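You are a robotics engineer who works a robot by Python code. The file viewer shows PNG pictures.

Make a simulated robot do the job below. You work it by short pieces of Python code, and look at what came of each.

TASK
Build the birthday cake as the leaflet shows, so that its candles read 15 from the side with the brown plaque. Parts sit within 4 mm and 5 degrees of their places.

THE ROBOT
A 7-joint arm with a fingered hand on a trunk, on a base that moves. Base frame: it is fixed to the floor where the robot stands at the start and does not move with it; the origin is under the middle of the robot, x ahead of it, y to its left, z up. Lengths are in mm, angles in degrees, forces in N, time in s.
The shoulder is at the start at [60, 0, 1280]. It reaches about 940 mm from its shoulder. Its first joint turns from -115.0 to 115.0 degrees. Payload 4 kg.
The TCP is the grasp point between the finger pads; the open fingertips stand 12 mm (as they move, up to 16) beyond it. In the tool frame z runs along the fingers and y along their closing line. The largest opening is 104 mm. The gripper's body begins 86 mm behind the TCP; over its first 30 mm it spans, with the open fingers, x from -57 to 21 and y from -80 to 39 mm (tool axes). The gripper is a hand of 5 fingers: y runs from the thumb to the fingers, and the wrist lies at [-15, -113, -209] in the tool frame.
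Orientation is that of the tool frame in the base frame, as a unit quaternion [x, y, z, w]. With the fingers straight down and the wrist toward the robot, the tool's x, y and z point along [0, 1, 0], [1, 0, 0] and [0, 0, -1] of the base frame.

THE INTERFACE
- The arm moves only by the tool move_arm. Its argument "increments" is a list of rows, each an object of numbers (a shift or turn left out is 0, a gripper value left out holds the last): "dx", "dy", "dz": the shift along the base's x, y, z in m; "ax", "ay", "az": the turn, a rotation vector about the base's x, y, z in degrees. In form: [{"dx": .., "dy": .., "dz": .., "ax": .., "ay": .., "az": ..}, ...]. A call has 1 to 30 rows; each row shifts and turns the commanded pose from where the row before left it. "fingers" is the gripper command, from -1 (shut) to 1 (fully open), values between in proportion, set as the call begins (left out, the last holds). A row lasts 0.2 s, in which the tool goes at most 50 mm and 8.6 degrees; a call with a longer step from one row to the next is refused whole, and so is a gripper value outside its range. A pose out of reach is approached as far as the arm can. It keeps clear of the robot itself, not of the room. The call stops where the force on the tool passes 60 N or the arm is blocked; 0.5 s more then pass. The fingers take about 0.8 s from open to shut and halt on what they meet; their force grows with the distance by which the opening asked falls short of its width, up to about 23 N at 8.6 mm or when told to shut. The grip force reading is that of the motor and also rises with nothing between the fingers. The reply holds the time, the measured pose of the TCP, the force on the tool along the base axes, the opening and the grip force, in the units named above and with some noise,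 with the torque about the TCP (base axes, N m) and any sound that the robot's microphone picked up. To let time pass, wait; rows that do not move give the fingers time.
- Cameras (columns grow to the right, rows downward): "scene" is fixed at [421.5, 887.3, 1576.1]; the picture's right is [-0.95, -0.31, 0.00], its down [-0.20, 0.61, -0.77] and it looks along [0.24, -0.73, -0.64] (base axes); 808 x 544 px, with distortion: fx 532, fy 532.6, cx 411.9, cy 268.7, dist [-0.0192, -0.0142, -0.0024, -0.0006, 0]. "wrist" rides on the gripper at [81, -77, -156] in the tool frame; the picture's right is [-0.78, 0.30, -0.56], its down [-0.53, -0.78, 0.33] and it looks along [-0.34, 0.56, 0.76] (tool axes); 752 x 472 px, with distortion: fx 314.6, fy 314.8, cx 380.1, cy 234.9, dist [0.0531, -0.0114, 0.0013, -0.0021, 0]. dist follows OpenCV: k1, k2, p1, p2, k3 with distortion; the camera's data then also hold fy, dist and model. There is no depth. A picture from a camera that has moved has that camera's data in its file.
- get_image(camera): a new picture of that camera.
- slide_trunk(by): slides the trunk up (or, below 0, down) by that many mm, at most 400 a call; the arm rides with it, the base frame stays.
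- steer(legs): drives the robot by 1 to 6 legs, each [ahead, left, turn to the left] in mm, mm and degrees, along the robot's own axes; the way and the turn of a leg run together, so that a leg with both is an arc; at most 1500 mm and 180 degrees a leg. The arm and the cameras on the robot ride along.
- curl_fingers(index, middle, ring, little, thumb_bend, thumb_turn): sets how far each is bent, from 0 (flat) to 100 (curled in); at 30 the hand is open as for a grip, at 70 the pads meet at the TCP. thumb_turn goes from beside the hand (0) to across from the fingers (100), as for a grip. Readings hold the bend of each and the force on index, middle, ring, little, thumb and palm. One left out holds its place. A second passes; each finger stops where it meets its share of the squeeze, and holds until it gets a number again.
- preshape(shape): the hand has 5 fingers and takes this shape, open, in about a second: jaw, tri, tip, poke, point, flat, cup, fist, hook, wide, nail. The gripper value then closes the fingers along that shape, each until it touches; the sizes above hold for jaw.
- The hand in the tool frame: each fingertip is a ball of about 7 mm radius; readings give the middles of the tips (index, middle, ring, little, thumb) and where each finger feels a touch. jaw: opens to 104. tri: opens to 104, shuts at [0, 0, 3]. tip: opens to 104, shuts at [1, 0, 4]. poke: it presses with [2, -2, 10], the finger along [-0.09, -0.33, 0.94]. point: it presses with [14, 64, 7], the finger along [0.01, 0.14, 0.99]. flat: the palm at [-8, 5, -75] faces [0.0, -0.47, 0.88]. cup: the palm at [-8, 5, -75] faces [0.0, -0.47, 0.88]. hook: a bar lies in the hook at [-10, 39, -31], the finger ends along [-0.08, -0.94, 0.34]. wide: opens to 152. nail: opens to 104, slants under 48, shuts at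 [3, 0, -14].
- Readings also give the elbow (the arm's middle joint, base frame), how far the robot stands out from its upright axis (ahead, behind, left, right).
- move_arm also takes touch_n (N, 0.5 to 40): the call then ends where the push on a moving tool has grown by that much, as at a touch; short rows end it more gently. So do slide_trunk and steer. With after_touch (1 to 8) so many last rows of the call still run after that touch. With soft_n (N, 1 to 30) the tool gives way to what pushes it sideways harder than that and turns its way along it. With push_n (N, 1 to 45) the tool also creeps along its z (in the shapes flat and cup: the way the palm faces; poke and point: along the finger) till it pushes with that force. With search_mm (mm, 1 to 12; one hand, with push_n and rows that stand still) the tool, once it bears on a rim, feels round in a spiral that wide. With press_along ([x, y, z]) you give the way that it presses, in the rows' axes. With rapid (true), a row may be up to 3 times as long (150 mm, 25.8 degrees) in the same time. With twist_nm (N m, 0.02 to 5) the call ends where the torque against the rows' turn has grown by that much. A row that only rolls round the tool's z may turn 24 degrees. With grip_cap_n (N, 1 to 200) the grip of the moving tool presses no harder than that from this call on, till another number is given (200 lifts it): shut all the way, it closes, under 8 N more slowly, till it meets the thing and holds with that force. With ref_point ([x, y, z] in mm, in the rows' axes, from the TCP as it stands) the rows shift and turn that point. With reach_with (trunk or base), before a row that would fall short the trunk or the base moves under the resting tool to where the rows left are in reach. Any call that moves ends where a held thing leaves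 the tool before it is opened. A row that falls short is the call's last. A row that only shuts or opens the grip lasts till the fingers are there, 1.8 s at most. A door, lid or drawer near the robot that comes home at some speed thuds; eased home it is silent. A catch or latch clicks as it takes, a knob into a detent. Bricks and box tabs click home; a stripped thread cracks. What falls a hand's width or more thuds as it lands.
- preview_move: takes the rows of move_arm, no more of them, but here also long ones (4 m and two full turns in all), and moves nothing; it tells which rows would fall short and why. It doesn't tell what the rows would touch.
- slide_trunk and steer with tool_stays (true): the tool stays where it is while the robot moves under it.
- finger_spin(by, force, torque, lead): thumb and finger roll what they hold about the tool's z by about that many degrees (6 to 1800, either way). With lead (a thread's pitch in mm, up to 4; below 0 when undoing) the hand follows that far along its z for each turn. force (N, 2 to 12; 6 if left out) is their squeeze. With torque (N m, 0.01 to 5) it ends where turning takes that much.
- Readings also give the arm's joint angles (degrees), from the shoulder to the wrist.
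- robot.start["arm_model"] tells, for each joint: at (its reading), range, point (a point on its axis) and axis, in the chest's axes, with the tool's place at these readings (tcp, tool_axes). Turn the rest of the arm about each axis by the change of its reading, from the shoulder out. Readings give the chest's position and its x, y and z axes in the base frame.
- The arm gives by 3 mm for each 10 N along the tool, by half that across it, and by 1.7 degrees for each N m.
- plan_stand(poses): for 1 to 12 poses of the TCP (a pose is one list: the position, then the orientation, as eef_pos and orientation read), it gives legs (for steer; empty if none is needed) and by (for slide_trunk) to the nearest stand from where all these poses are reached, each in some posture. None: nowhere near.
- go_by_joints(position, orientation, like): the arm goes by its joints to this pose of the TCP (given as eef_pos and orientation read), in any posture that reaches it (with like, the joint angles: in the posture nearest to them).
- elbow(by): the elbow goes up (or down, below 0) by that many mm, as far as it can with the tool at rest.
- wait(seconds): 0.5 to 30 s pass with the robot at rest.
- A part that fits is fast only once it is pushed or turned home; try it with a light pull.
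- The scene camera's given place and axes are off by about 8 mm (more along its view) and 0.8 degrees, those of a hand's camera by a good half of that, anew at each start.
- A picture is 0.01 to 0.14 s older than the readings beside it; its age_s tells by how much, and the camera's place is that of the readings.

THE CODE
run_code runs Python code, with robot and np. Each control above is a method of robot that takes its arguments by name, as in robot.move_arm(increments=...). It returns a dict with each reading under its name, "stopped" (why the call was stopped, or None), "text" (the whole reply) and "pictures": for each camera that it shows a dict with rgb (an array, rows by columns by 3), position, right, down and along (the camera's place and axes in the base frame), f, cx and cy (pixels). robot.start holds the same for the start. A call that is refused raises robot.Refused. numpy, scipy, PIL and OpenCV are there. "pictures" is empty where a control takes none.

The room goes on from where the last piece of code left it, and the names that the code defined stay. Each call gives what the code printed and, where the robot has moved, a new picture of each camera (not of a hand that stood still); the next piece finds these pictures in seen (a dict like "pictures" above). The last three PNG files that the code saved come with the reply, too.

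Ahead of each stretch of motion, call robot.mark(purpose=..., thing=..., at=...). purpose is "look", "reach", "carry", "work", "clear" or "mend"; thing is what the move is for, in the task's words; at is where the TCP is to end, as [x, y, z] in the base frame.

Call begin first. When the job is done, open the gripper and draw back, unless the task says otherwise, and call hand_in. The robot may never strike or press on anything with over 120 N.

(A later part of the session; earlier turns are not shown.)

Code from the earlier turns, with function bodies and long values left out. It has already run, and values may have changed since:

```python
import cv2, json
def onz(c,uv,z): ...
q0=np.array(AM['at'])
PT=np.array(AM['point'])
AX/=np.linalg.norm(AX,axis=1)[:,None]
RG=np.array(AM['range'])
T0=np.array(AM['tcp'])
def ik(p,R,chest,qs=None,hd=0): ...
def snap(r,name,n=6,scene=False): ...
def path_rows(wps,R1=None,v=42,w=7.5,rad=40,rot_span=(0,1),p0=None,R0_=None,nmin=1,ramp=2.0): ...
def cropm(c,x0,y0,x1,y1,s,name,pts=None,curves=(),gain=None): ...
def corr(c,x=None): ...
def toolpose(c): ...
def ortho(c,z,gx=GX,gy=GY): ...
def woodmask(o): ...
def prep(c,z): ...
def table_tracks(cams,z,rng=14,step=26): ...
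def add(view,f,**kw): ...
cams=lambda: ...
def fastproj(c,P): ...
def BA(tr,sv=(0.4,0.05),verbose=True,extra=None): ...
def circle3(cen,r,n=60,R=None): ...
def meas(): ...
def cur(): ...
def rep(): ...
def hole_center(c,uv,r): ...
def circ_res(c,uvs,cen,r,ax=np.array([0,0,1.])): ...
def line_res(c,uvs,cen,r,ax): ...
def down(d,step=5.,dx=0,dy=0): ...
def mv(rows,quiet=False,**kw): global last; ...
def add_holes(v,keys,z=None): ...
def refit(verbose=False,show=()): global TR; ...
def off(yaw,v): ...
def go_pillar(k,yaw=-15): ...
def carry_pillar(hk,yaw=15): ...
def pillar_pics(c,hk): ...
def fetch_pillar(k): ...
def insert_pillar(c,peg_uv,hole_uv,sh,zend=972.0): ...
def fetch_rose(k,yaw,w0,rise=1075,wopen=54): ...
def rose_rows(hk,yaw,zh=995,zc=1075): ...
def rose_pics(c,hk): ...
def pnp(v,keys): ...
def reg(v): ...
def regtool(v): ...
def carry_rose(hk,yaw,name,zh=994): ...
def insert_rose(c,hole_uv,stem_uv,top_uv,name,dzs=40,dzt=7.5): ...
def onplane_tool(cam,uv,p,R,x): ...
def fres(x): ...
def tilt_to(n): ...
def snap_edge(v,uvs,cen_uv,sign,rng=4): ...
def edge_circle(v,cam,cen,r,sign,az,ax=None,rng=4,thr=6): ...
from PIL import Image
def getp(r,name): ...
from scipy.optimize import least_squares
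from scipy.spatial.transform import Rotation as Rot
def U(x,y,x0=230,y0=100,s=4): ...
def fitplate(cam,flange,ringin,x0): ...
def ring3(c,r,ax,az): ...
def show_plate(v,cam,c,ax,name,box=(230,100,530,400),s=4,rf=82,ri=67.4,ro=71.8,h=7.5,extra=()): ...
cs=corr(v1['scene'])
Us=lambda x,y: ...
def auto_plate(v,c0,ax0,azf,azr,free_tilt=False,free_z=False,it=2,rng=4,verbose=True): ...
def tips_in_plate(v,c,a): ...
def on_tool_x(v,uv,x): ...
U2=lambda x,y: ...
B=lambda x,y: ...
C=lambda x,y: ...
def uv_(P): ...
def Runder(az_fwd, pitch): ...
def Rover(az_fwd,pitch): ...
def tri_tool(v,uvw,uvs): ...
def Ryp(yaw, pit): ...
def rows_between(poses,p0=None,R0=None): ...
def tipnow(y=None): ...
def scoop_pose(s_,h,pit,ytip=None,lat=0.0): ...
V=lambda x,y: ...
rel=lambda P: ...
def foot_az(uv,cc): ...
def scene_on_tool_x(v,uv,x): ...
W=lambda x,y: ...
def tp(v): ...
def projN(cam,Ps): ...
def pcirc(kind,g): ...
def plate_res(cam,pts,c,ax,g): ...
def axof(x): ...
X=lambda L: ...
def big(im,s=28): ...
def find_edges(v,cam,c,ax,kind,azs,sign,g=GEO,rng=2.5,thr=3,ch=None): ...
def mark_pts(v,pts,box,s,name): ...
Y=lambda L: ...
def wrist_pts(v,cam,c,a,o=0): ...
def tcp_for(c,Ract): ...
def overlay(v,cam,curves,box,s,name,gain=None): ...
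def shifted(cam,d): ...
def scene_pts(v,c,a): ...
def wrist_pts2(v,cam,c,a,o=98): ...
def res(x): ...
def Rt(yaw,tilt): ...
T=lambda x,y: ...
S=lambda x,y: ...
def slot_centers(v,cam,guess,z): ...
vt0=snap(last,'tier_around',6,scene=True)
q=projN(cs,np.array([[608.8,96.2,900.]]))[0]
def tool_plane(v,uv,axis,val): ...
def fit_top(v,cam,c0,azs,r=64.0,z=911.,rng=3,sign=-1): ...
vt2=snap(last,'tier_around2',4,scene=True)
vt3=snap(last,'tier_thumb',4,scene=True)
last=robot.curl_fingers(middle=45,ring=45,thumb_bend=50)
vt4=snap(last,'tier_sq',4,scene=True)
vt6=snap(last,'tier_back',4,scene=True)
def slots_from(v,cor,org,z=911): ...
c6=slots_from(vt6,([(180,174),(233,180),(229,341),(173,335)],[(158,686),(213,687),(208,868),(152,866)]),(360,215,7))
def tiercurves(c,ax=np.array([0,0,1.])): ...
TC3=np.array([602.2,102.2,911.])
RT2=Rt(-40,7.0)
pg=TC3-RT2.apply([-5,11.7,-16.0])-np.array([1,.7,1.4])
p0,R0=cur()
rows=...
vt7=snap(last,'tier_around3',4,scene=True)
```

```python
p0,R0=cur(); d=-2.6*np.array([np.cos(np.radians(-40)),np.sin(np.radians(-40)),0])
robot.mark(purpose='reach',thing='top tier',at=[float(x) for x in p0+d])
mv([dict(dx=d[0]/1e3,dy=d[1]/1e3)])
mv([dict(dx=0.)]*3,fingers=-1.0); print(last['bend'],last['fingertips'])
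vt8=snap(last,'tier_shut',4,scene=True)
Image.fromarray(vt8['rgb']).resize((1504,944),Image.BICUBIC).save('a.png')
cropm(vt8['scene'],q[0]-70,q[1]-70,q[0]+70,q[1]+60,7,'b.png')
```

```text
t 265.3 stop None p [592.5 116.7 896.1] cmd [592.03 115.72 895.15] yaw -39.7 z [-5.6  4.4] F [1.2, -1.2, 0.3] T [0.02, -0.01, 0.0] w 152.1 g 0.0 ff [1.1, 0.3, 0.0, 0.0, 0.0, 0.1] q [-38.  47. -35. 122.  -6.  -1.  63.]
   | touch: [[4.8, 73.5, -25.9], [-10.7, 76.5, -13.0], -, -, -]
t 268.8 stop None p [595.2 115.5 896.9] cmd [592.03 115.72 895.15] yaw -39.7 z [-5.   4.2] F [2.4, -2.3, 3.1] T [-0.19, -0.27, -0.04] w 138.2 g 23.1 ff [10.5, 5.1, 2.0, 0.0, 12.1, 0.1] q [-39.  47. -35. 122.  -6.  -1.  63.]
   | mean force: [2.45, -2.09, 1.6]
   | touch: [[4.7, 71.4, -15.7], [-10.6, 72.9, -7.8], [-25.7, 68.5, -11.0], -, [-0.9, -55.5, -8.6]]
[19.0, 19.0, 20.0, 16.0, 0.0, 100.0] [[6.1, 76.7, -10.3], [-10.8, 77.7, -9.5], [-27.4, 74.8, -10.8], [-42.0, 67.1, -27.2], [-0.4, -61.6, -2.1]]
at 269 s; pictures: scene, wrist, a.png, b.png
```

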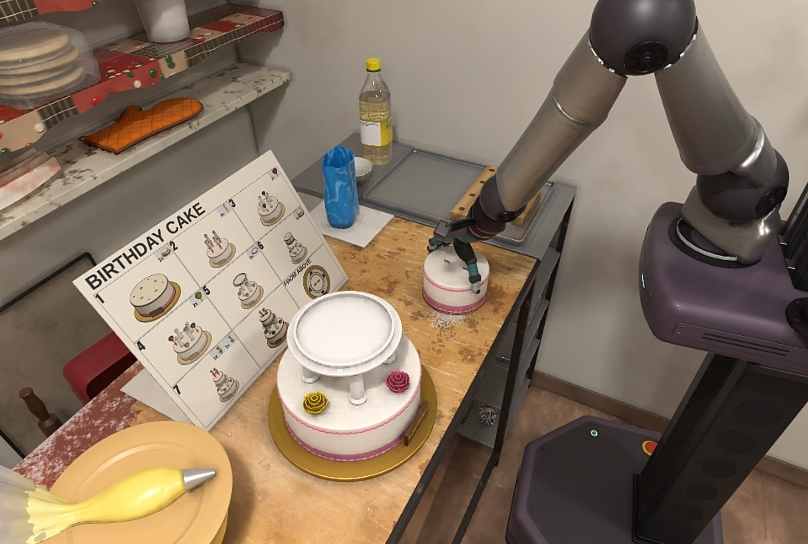

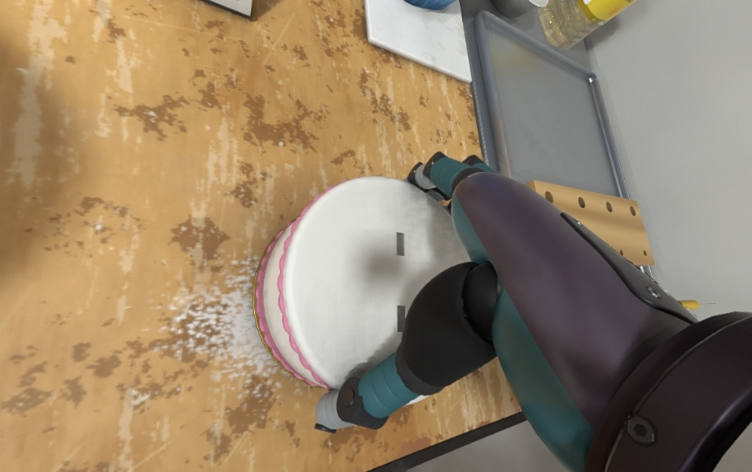

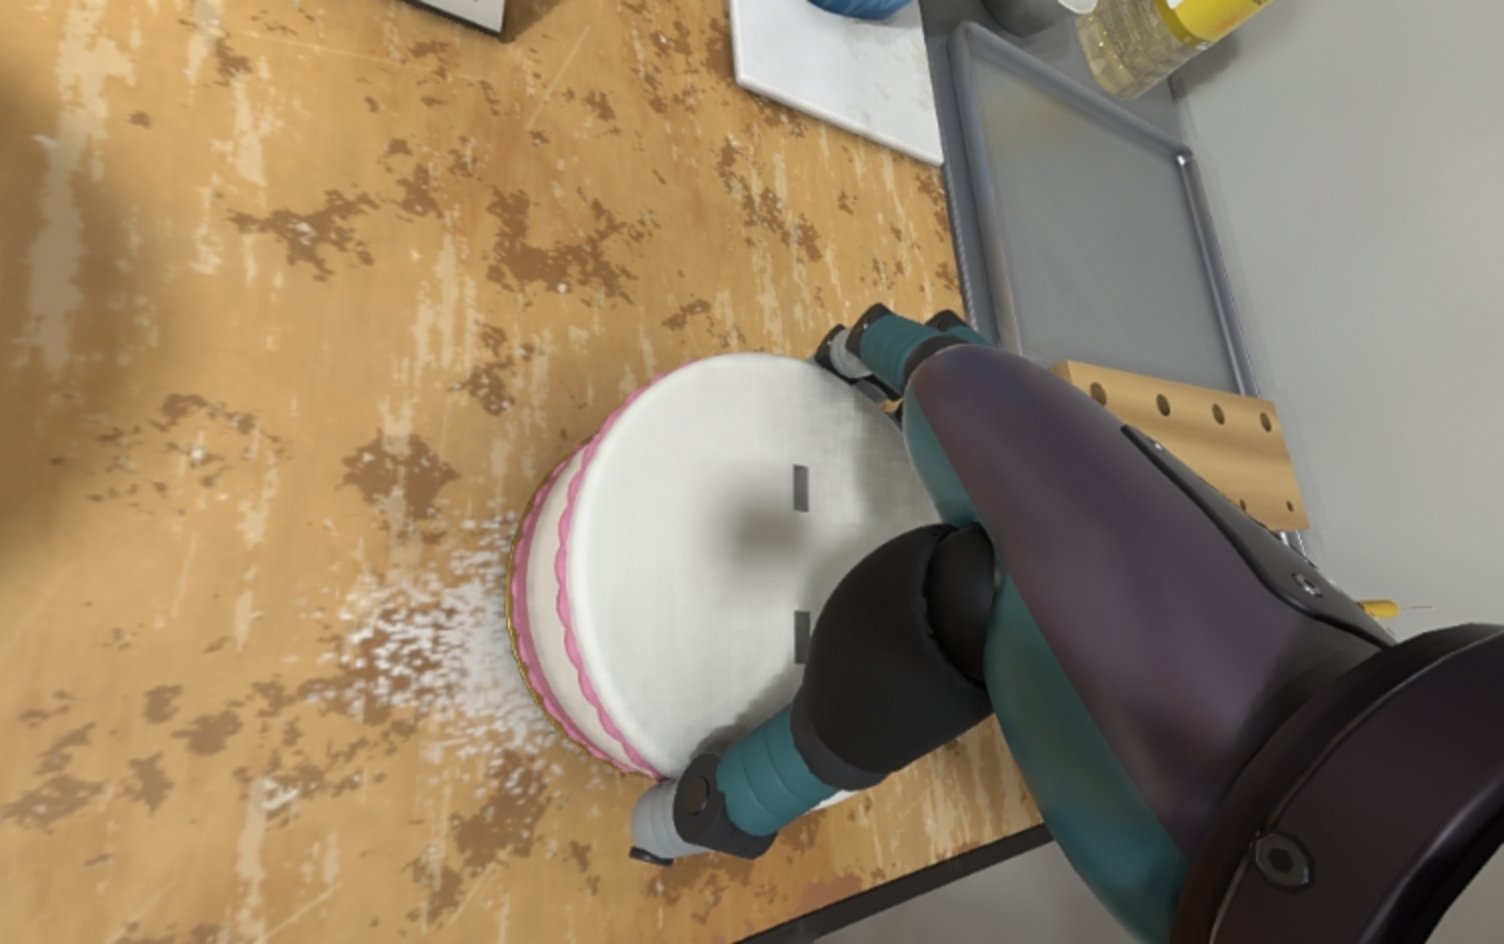

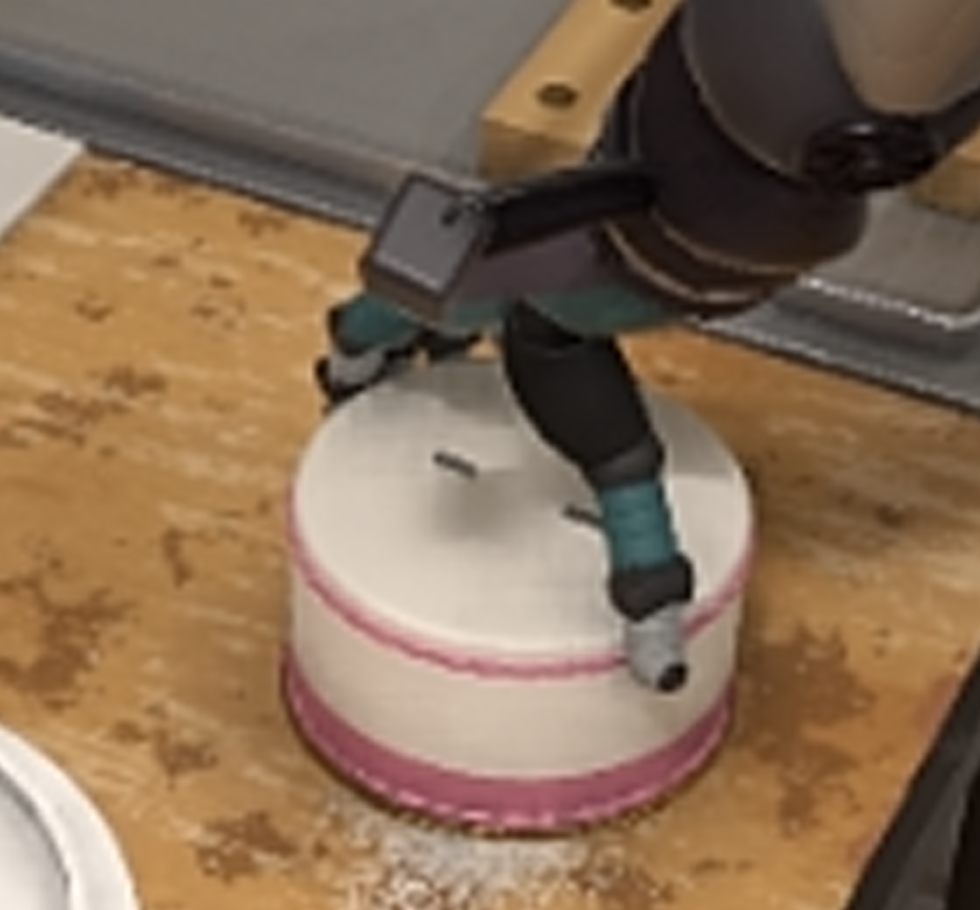

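```python
p0,R0=cur()
robot.mark(purpose='carry',thing='top tier',at=[float(p0[0]),float(p0[1]),float(p0[2]+12)])
mv([dict(dz=.002),dict(dz=.003),dict(dz=.004),dict(dz=.003),dict(dz=0.),dict(dz=0.),dict(dz=0.)]); print(last['bend'],last['fingertips'])
vt9=snap(last,'tier_lift2',4,scene=True)
Image.fromarray(vt9['rgb']).resize((1504,944),Image.BICUBIC).save('a.png')
cropm(vt9['scene'],q[0]-70,q[1]-70,q[0]+70,q[1]+60,7,'b.png')
```

```text
t 270.5 stop None p [592.  116.4 908.2] cmd [592.03 115.72 907.15] yaw -39.7 z [-5.7  4.5] F [-0.1, 0.3, -5.5] T [0.02, 0.02, 0.01] w 136.4 g 22.8 ff [10.5, 5.5, 2.2, 0.0, 16.6, 0.0] q [-39.  45. -35. 122.  -7.   1.  62.]
   | mean force: [0.04, 0.08, -5.68]
   | touch: [[5.1, 69.6, -15.5], [-12.8, 72.6, -7.4], [-26.8, 68.7, -8.2], -, [-0.6, -56.0, -6.6]]
[20.0, 20.0, 21.0, 15.0, 0.0, 100.0] [[5.9, 76.2, -9.2], [-11.0, 76.5, -7.8], [-28.0, 74.2, -9.4], [-43.0, 67.4, -27.3], [-0.4, -61.6, -2.1]]
at 271 s; pictures: scene, wrist, a.png, b.png
```

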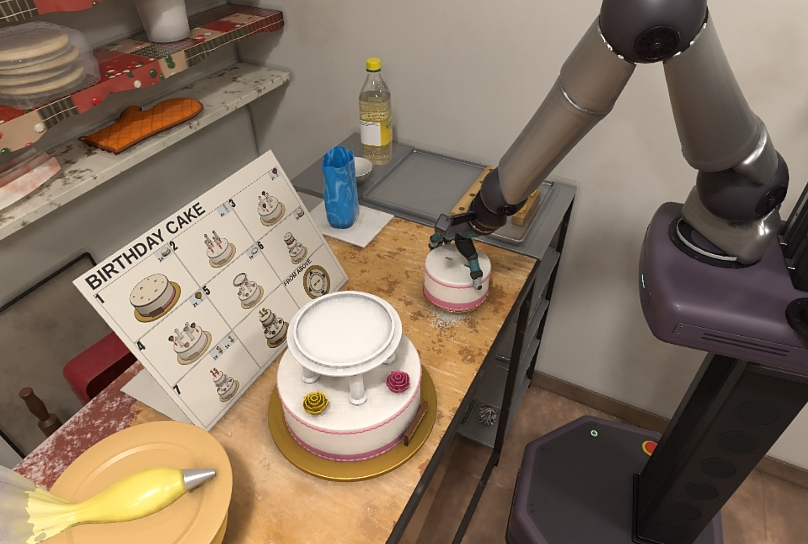

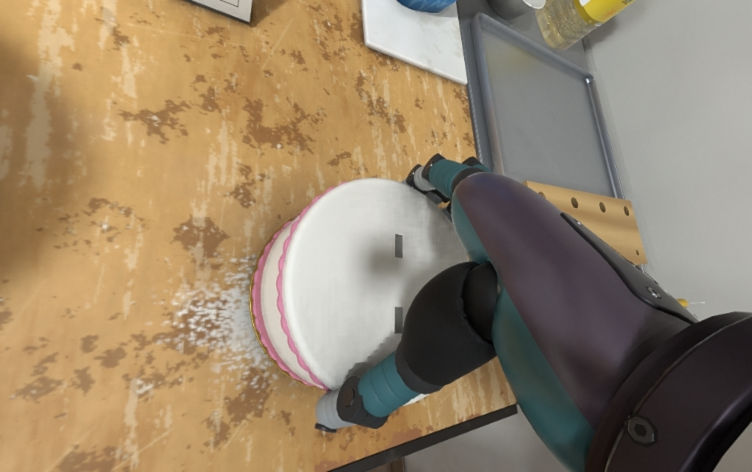

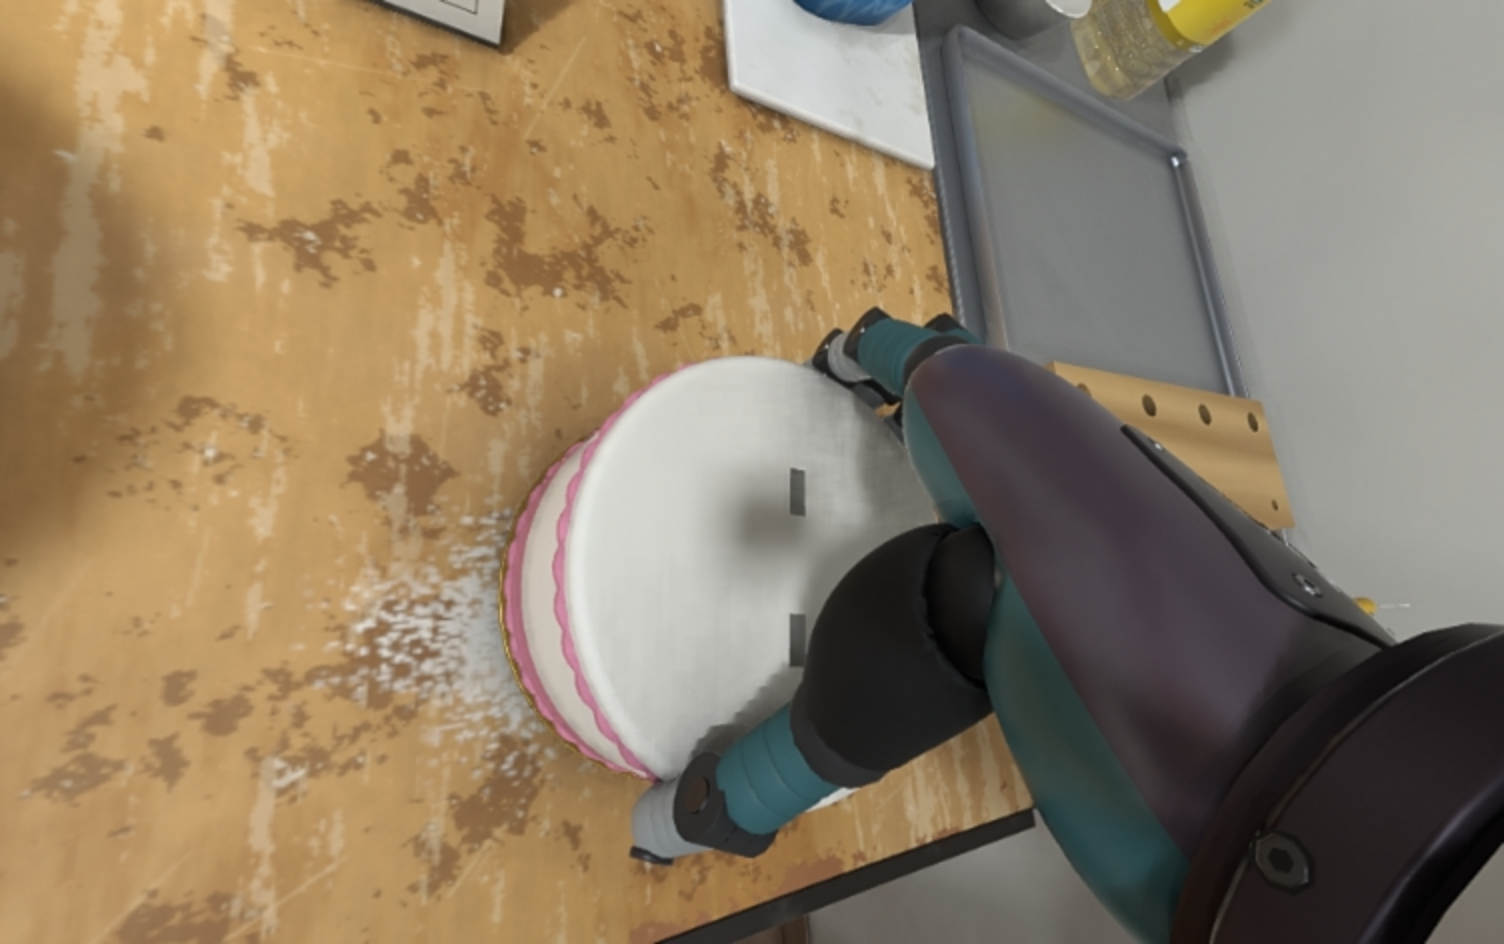

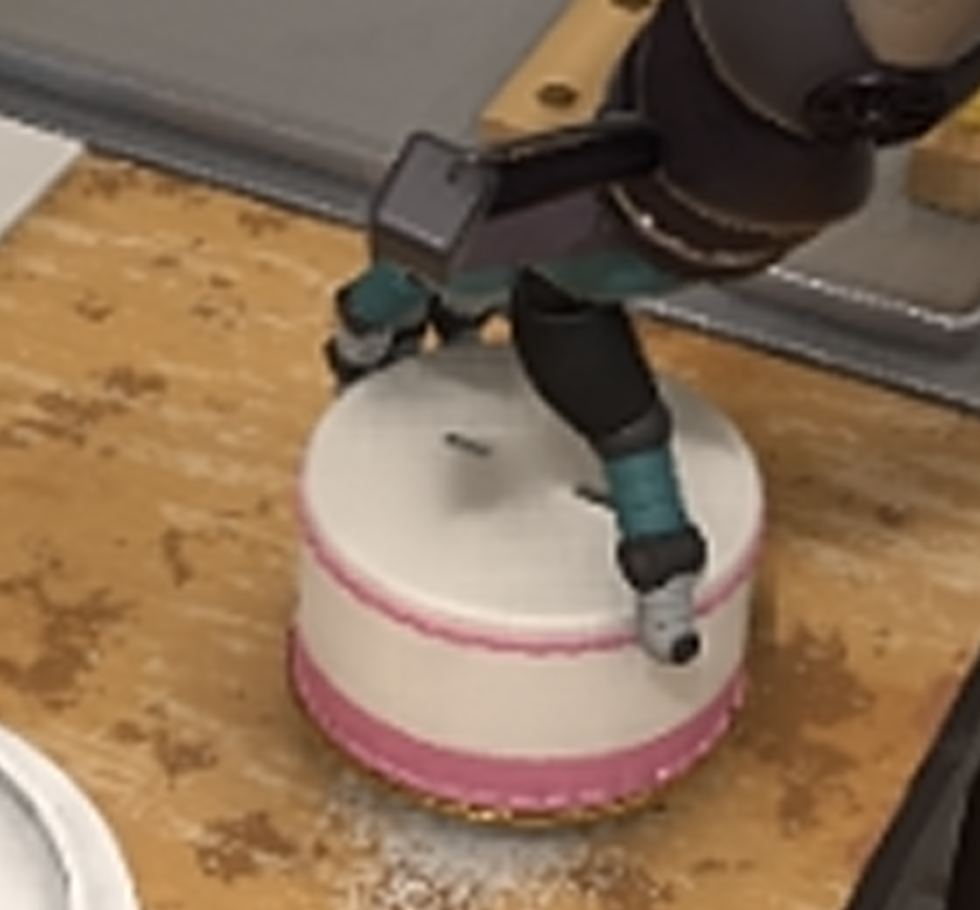

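```python
last=robot.wait(seconds=3.0); rep(); print(last['fingertips'])
vt10=snap(last,'tier_lift3',6,scene=True)
def track(a,b,box):
    x0,y0,x1,y1=box
    A=np.asarray(a['f32'] if 'f32' in a else a['rgb'],np.float32).mean(2); B=np.asarray(b['f32'] if 'f32' in b else b['rgb'],np.float32).mean(2)
    W=np.eye(2,3,dtype=np.float32); W[0,2]=4; W[1,2]=4
    cc,W=cv2.findTransformECC(A[y0:y1,x0:x1].copy(),B[y0-4:y1+4,x0-4:x1+4].copy(),W,cv2.MOTION_TRANSLATION,(3,100,1e-6),None,1)
    return np.round(W[:,2]-4,2),round(cc,3)
for a,b in ((vt8,vt9),(vt9,vt10)):
    print([track(a,b,bx) for bx in ((390,228,408,262),(390,302,404,336),(276,290,300,345),(255,270,280,330))])
```

```text
t 273.5 stop None p [592.1 116.5 908.1] cmd [592.03 115.72 907.15] yaw -39.7 z [-5.7  4.5] F [-0.2, -0.1, -5.8] T [0.08, 0.07, -0.01] w 136.3 g 22.9 ff [10.9, 5.8, 3.6, 0.1, 19.0, 0.1] q [-39.  45. -35. 122.  -7.   1.  62.]
   | mean force: [-0.03, -0.04, -5.67]
   | touch: [[5.8, 69.4, -16.2], [-10.7, 72.1, -6.9], [-27.1, 69.3, -9.4], -, [0.3, -56.2, -7.3]]
[[5.9, 76.2, -9.2], [-11.0, 76.5, -7.8], [-28.3, 72.4, -9.1], [-42.4, 66.1, -26.4], [-0.4, -61.6, -2.1]]
[(array([-1.58,  2.21], dtype=float32), 0.981), (array([-2.45,  1.67], dtype=float32), 0.985), (array([-1.34,  1.29], dtype=float32), 0.983), (array([-2.97,  0.61], dtype=float32), 0.947)]
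[(array([ 0.22, -0.24], dtype=float32), 0.996), (array([ 0.05, -0.19], dtype=float32), 0.999), (array([ 0.39, -0.32], dtype=float32), 0.995), (array([-0.02, -0.24], dtype=float32), 0.984)]
at 274 s; pictures: scene, wrist
```

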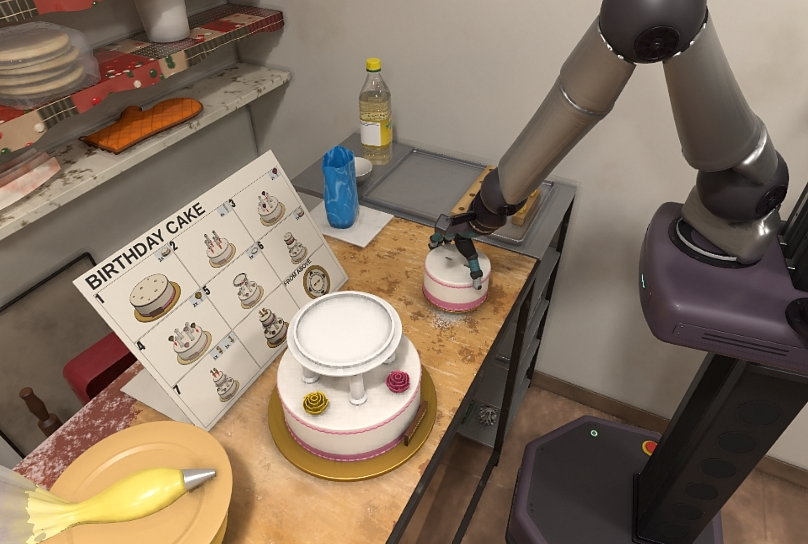

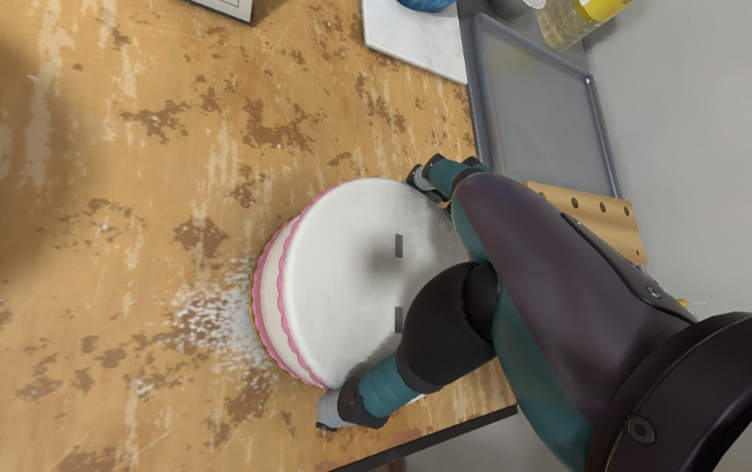

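```python
cropm(vt8,370,215,420,355,7,'a.png'); cropm(vt10,370,215,420,355,7,'b.png')
cropm(vt10,235,165,455,400,5,'c.png')
```

```text
at 274 s; pictures: a.png, b.png, c.png
```

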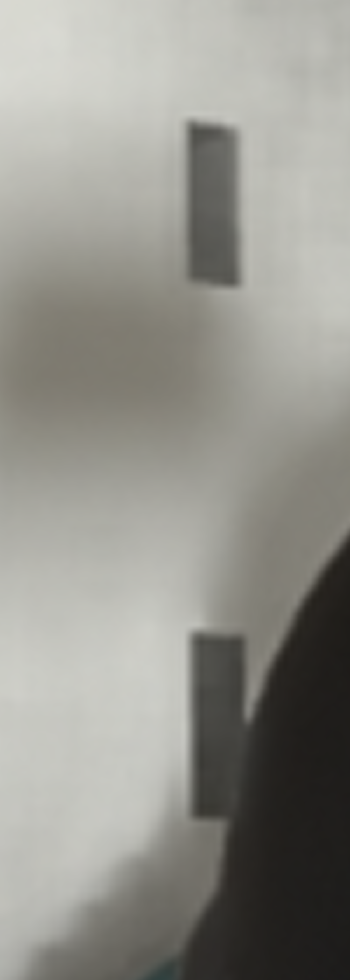

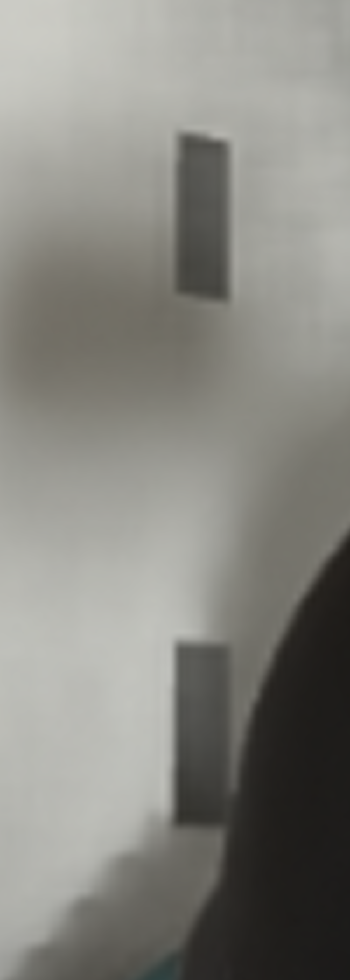

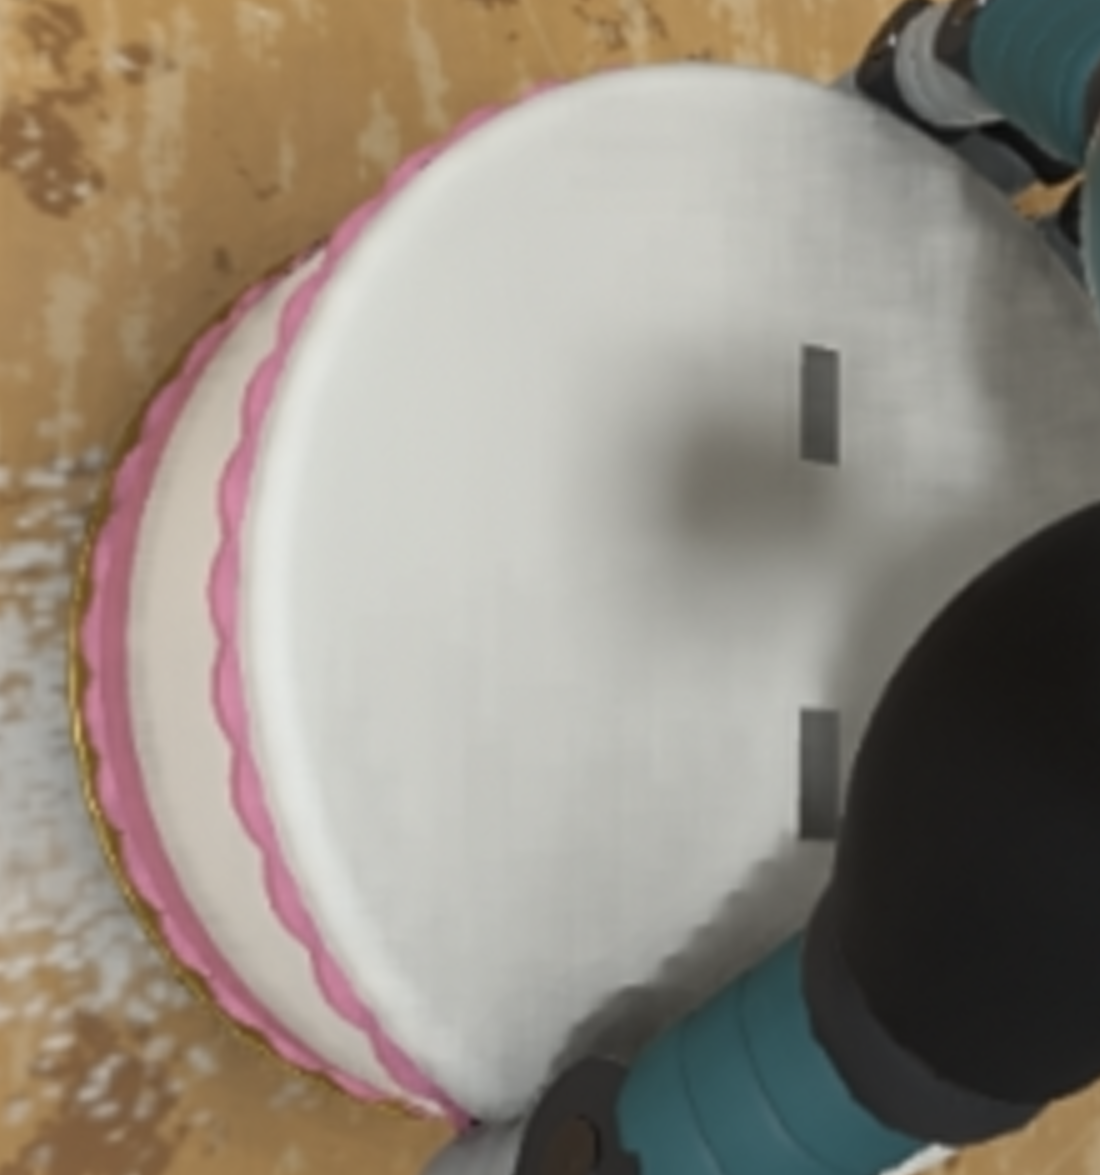

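```python
c8=slots_from(vt8,([(187,121),(238,129),(240,287),(189,281)],[(192,632),(245,635),(247,820),(192,818)]),(370,215,7))
az8=None
cw8=corr(vt8); p8,R8=tp(vt8)
A=[np.array([onz(cw8,np.array(U(x,y,370,215,7)),911) for x,y in c]).mean(0) for c in ([(187,121),(238,129),(240,287),(189,281)],[(192,632),(245,635),(247,820),(192,818)])]
az8=np.degrees(np.arctan2(*(A[0]-A[1])[1::-1])); Rt8=Rot.from_euler('z',az8,degrees=True)
# model points in the tier's own frame (origin top centre, x along the slots)
camaz=np.degrees(np.arctan2(*(np.array(cw8['position'])-c8)[1::-1]))-az8; print(camaz)
aa=np.radians(np.arange(camaz-48,camaz+42,.6)); zz=np.arange(-66,-3,.8)
Wp=np.array([[64.5*np.cos(a),64.5*np.sin(a),z] for a in aa for z in zz])
Sp=np.array([[sx+x,y,0] for sx in (21,-21) for x in np.arange(-9.5,9.6,.4) for y in np.arange(-4.2,5,.4)])
aa=np.radians(np.arange(camaz-150,camaz-62,.6)); Ep=np.array([[r*np.cos(a),r*np.sin(a),-1.5] for a in aa for r in np.arange(61,66.1,.4)])
from scipy.ndimage import map_coordinates, gaussian_filter
def chans(v):
    f=np.asarray(v['f32'],float); L=np.log(f.mean(2)+5)
    return gaussian_filter((f[...,0]+f[...,2]-2*f[...,1])/(f.sum(2)+30)*3,.8),gaussian_filter(L,.8)-gaussian_filter(L,5),gaussian_filter(f[...,2]/(f.sum(2)+30)*6,.8)
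def samp(im,cam,P):
    u=projN(cam,P); return map_coordinates(im,[u[:,1],u[:,0]],order=1)
C8=chans(vt8); REF=[samp(C8[i],cw8,c8+Rt8.apply(P)) for i,P in enumerate((Wp,Sp,Ep))]
TIN0=(R8.inv().apply(c8-p8),R8.inv()*Rt8)
def tier_in_hand(v,init=None,useE=True):
    cw=corr(v); p,R=tp(v); C=chans(v); t0,r0=TIN0 if init is None else init
    def pose(x): return t0+x[:3],Rot.from_rotvec(np.radians(x[3:]))*r0
    def res(x):
        t,r=pose(x); c=p+R.apply(t); Rw=R*r
        o=[samp(C[i],cw,c+Rw.apply(P))-REF[i] for i,P in enumerate((Wp,Sp,Ep))]
        return np.r_[o[0],o[1],o[2]*(1 if useE else 0)]
    s=least_squares(res,np.zeros(6),loss='soft_l1',f_scale=.03,diff_step=None,x_scale=1.)
    t,r=pose(s.x); Rw=R*r; ax=Rw.apply([0,0,1.]); ex=Rw.apply([1.,0,0])
    print('dx',np.round(s.x,2),'rms %.4f'%np.std(s.fun),'top',p+R.apply(t),'axis',np.round(ax[:2]*57.3,2),'slot az %.1f'%np.degrees(np.arctan2(ex[1],ex[0])))
    return t,r
TIN=tier_in_hand(vt10); _=tier_in_hand(vt9); _=tier_in_hand(vt10,useE=False); print(TIN[0])
```

```text
gap 42.1 az -15.2 c [599.49 104.24 911.  ] tool [ -6.     9.06 -15.22] p [595.03 115.75 896.95]
104.10959969023729
dx [-0.29 -0.4   1.95  0.    2.06  0.03] rms 0.0468 top [596.32 105.27 919.49] axis [-0.66 -1.97] slot az -15.4
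dx [-0.19 -0.6   1.85  0.14  1.49  0.12] rms 0.0379 top [596.12 105.35 919.73] axis [-0.18 -1.61] slot az -15.4
dx [-0.32 -0.41  2.   -0.01  2.08  0.07] rms 0.0445 top [596.3  105.26 919.45] axis [-0.68 -1.98] slot az -15.5
[ -6.29   8.66 -13.27]
at 274 s; pictures: none, as the robot has not moved
```

```python
CT=np.array([687.7,419.8,1089.4]); RWd=Rot.from_euler('z',81.1,degrees=True)
def hand_for(c,Rw,TIN):
    R=Rw*TIN[1].inv(); return c-R.apply(TIN[0]),R
ph,Rh=hand_for(CT+[0,0,24],RWd,TIN); print(ph,Rh.as_quat())
p0,R0=cur()
wps=[p0+[5,15,110],[p0[0]+25,p0[1]+100,ph[2]+12],[ph[0]-12,ph[1]-45,ph[2]+12],ph]
rows=path_rows(wps,Rh,v=26,w=5.2,rad=70,rot_span=(.08,.92),ramp=3.5); print(len(rows))
print(robot.preview_move(increments=rows)['text'] if len(rows)<=30 else '')
ch=np.array(last['chest position']); qs=np.array(last['joint angles'])
P=p0.copy();Rr=R0
for dzt in (0,120):
    P=p0.copy();Rr=R0;qq=qs.copy()
    for i,r_ in enumerate(rows):
        P=P+1e3*np.array([r_['dx'],r_['dy'],r_['dz']]); Rr=Rot.from_rotvec([r_['ax'],r_['ay'],r_['az']],degrees=True)*Rr
        qq,e=ik(P,Rr,ch+[0,0,dzt],qq)
        if i%3==2 or i==len(rows)-1: print(dzt,i,np.round(P),np.round(qq),round(e,1),'gap to plate edge %.0f'%(np.hypot(*((P+Rr.apply(TIN[0]))[:2]-CT[:2]))-148),'base z %.0f'%((P+Rr.apply(TIN[0]))[2]-72))
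print(RG)
```

```text
[ 677.24  414.51 1101.03] [ 0.29  0.96 -0.06  0.  ]
26
every row is in reach
fingertips at the last pose, as now bent (base frame): [[714.0, 483.0, 1101.0], [729.0, 474.0, 1100.0], [741.0, 462.0, 1102.0], [750.0, 450.0, 1121.0], [644.0, 364.0, 1111.0]]
Traceback (most recent call last):
  File "code141", line 16, in <module>
    qq,e=ik(P,Rr,ch+[0,0,dzt],qq)
         ~~^^^^^^^^^^^^^^^^^^^^^^
  File "code5", line 18, in ik
    s=least_squares(f,np.clip(qs,RG[:,0]+2,RG[:,1]-2),bounds=(RG[:,0]+1,RG[:,1]-1))
  File "code5", line 17, in f
    t,Rr,_=fk(q);return np.r_[t-pc,Rot.from_matrix(Rr@Rc.T).as_rotvec()*300,(q-qs)*0.01]
           ~~^^^
  File "code5", line 11, in fk
    return R@T0+t,R@R0,el
                  ~^~~
ValueError: matmul: Input operand 1 does not have enough dimensions (has 0, gufunc core with signature (n?,k),(k,m?)->(n?,m?) requires 1)
at 274 s; pictures: scene, wrist
```

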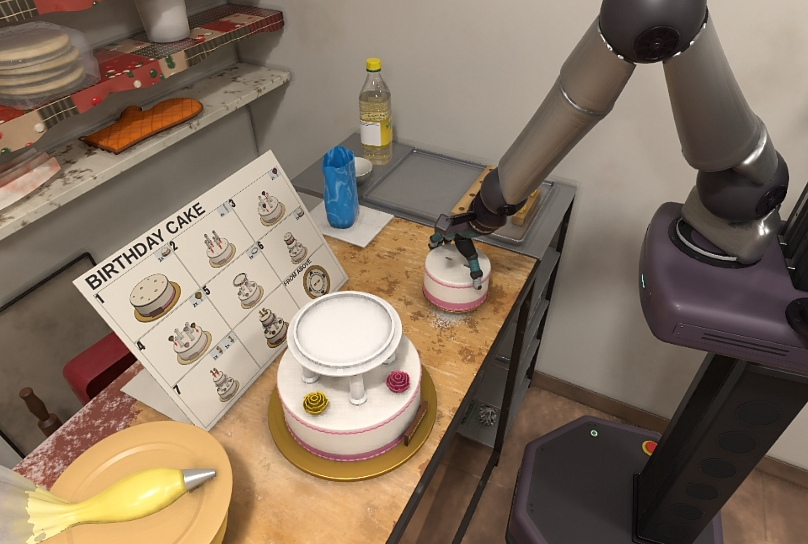

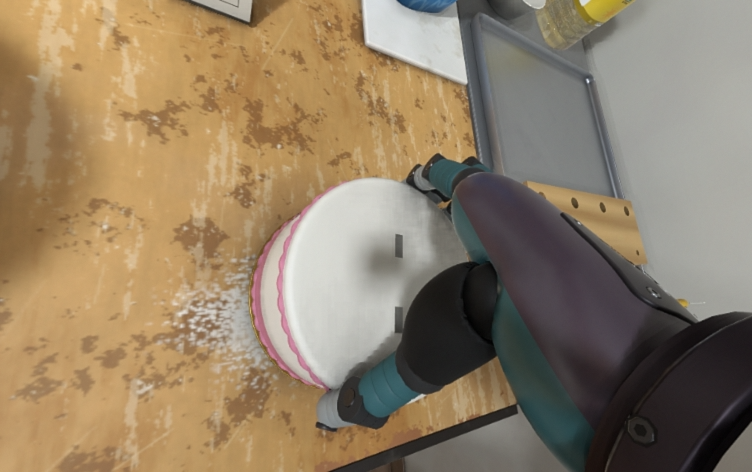

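```python
am=robot.start['arm_model']
RFK=np.array(am['tool_axes']).T
def fk(q):
    R=np.eye(3);t=np.zeros(3);el=None
    for i in range(7):
        if i==3: el=R@PT[3]+t
        Ri=Rot.from_rotvec(AX[i]*np.radians(q[i]-q0[i])).as_matrix()
        t=R@(PT[i]-Ri@PT[i])+t;R=R@Ri
    return R@T0+t,R@RFK,el
print(fk(qs)[0]+ch)
pc,Rc=cur()
for dzt in (0,120):
    P=pc.copy();Rr=Rc;qq=qs.copy()
    for i,r_ in enumerate(rows):
        P=P+1e3*np.array([r_['dx'],r_['dy'],r_['dz']]); Rr=Rot.from_rotvec([r_['ax'],r_['ay'],r_['az']],degrees=True)*Rr
        qq,e=ik(P,Rr,ch+[0,0,dzt],qq)
        if i%3==2 or i==len(rows)-1: print(dzt,i,np.round(P),np.round(qq),round(e,1),np.round(fk(qq)[2]+ch+[0,0,dzt]),'gap %.0f'%(np.hypot(*((P+Rr.apply(TIN[0]))[:2]-CT[:2]))-148),'base z %.0f'%((P+Rr.apply(TIN[0]))[2]-72))
print(RG.T)
```

```text
[593.13 116.19 909.85]
0 2 [593. 119. 934.] [-41.  41. -38. 123.  -7.   4.  62.] 0.0 [ 360.  265. 1452.] gap 177 base z 874
0 5 [596. 130. 991.] [-38.  28. -35. 124. -15.   8.  51.] 0.0 [ 316.  215. 1496.] gap 164 base z 931
0 8 [ 603.  155. 1042.] [-28.  17. -23. 122. -16.  14.  34.] 0.0 [ 277.  164. 1521.] gap 135 base z 982
0 11 [ 612.  193. 1084.] [-18.  12.  -9. 118.  -6.  20.  12.] 0.0 [ 257.  139. 1528.] gap 93 base z 1024
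0 14 [ 626.  243. 1108.] [-13.  13.   1. 111.   3.  25.  -7.] 0.0 [ 264.  134. 1527.] gap 39 base z 1049
0 17 [ 643.  297. 1113.] [-10.  18.   9. 104.   8.  28. -22.] 0.0 [ 295.  136. 1519.] gap -22 base z 1053
0 20 [ 660.  352. 1112.] [ -9.  25.  16.  95.   9.  33. -34.] 0.0 [ 335.  140. 1503.] gap -82 base z 1052
0 23 [ 674.  402. 1104.] [-13.  32.  18.  87.   8.  36. -37.] 0.0 [ 368.  157. 1483.] gap -135 base z 1045
0 25 [ 677.  415. 1101.] [-14.  33.  17.  85.   7.  36. -35.] 0.0 [ 374.  164. 1479.] gap -148 base z 1041
120 2 [593. 119. 934.] [-37.  63. -31. 117.  -1. -10.  66.] 0.0 [ 436.  303. 1466.] gap 177 base z 874
120 5 [596. 130. 991.] [-35.  51. -31. 122. -12. -11.  58.] 0.0 [ 410.  273. 1526.] gap 164 base z 931
120 8 [ 603.  155. 1042.] [-31.  39. -27. 124. -24.  -8.  50.] 0.0 [ 377.  231. 1577.] gap 135 base z 982
120 11 [ 612.  193. 1084.] [-21.  30. -12. 122. -35.  -2.  44.] 0.0 [ 351.  177. 1609.] gap 93 base z 1024
120 14 [ 626.  243. 1108.] [ -4.  29.  12. 117. -39.   6.  32.] 0.0 [ 355.  127. 1613.] gap 39 base z 1049
120 17 [ 643.  297. 1113.] [  5.  35.  29. 109. -40.  12.  18.] 0.0 [ 387.   97. 1593.] gap -22 base z 1053
120 20 [ 660.  352. 1112.] [  9.  44.  41. 100. -41.  20.   3.] 0.0 [ 429.   79. 1557.] gap -82 base z 1052
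120 23 [ 674.  402. 1104.] [  5.  51.  45.  91. -42.  25.  -4.] 0.0 [ 460.   93. 1525.] gap -135 base z 1045
120 25 [ 677.  415. 1101.] [  3.  52.  44.  89. -42.  25.  -3.] 0.0 [ 465.  103. 1520.] gap -148 base z 1041
[[-112.  -18. -147.    2. -164. -115. -172.]
 [ 112.  155.  147.  152.  164.  115.  172.]]
at 274 s; pictures: none, as the robot has not moved
```

```python
robot.mark(purpose='carry',thing='top tier',at=[float(x) for x in ph])
mv(rows); print(last['fingertips'])
vt11=snap(last,'tier_over',6,scene=True)
TIN=tier_in_hand(vt11,init=TIN,useE=False)
Image.fromarray(vt11['rgb']).resize((1504,944),Image.BICUBIC).save('a.png')
q2=projN(cs,np.array([[687.7,419.8,1050.]]))[0]; print(q2)
cropm(vt11['scene'],q2[0]-80,q2[1]-85,q2[0]+80,q2[1]+75,6.5,'b.png')
```

```text
t 279.2 stop None p [ 676.7  415.6 1101.6] cmd [ 677.24  414.51 1101.03] yaw 56.7 z [-2.  -7.3] F [0.4, -0.4, -5.4] T [-0.05, 0.05, -0.01] w 136.9 g 22.8 ff [10.0, 5.3, 4.7, 0.0, 18.7, 0.0] q [-13.  34.  19.  84.   4.  36. -33.]
   | touch: [[5.9, 71.0, -15.4], [-11.4, 73.3, -7.5], [-27.0, 68.7, -9.2], -, [-0.1, -55.3, -5.3]]
[[6.7, 76.9, -10.0], [-11.6, 77.4, -9.0], [-27.4, 74.0, -8.2], [-42.4, 66.1, -26.4], [-1.3, -61.0, -1.0]]
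dx [-0.  0.  0. -0. -0. -0.] rms 0.2080 top [ 973.11 -162.68 2434.03] axis [0.09 0.62] slot az 81.4
[342.39 313.17]
at 279 s; pictures: scene, wrist, a.png, b.png
```

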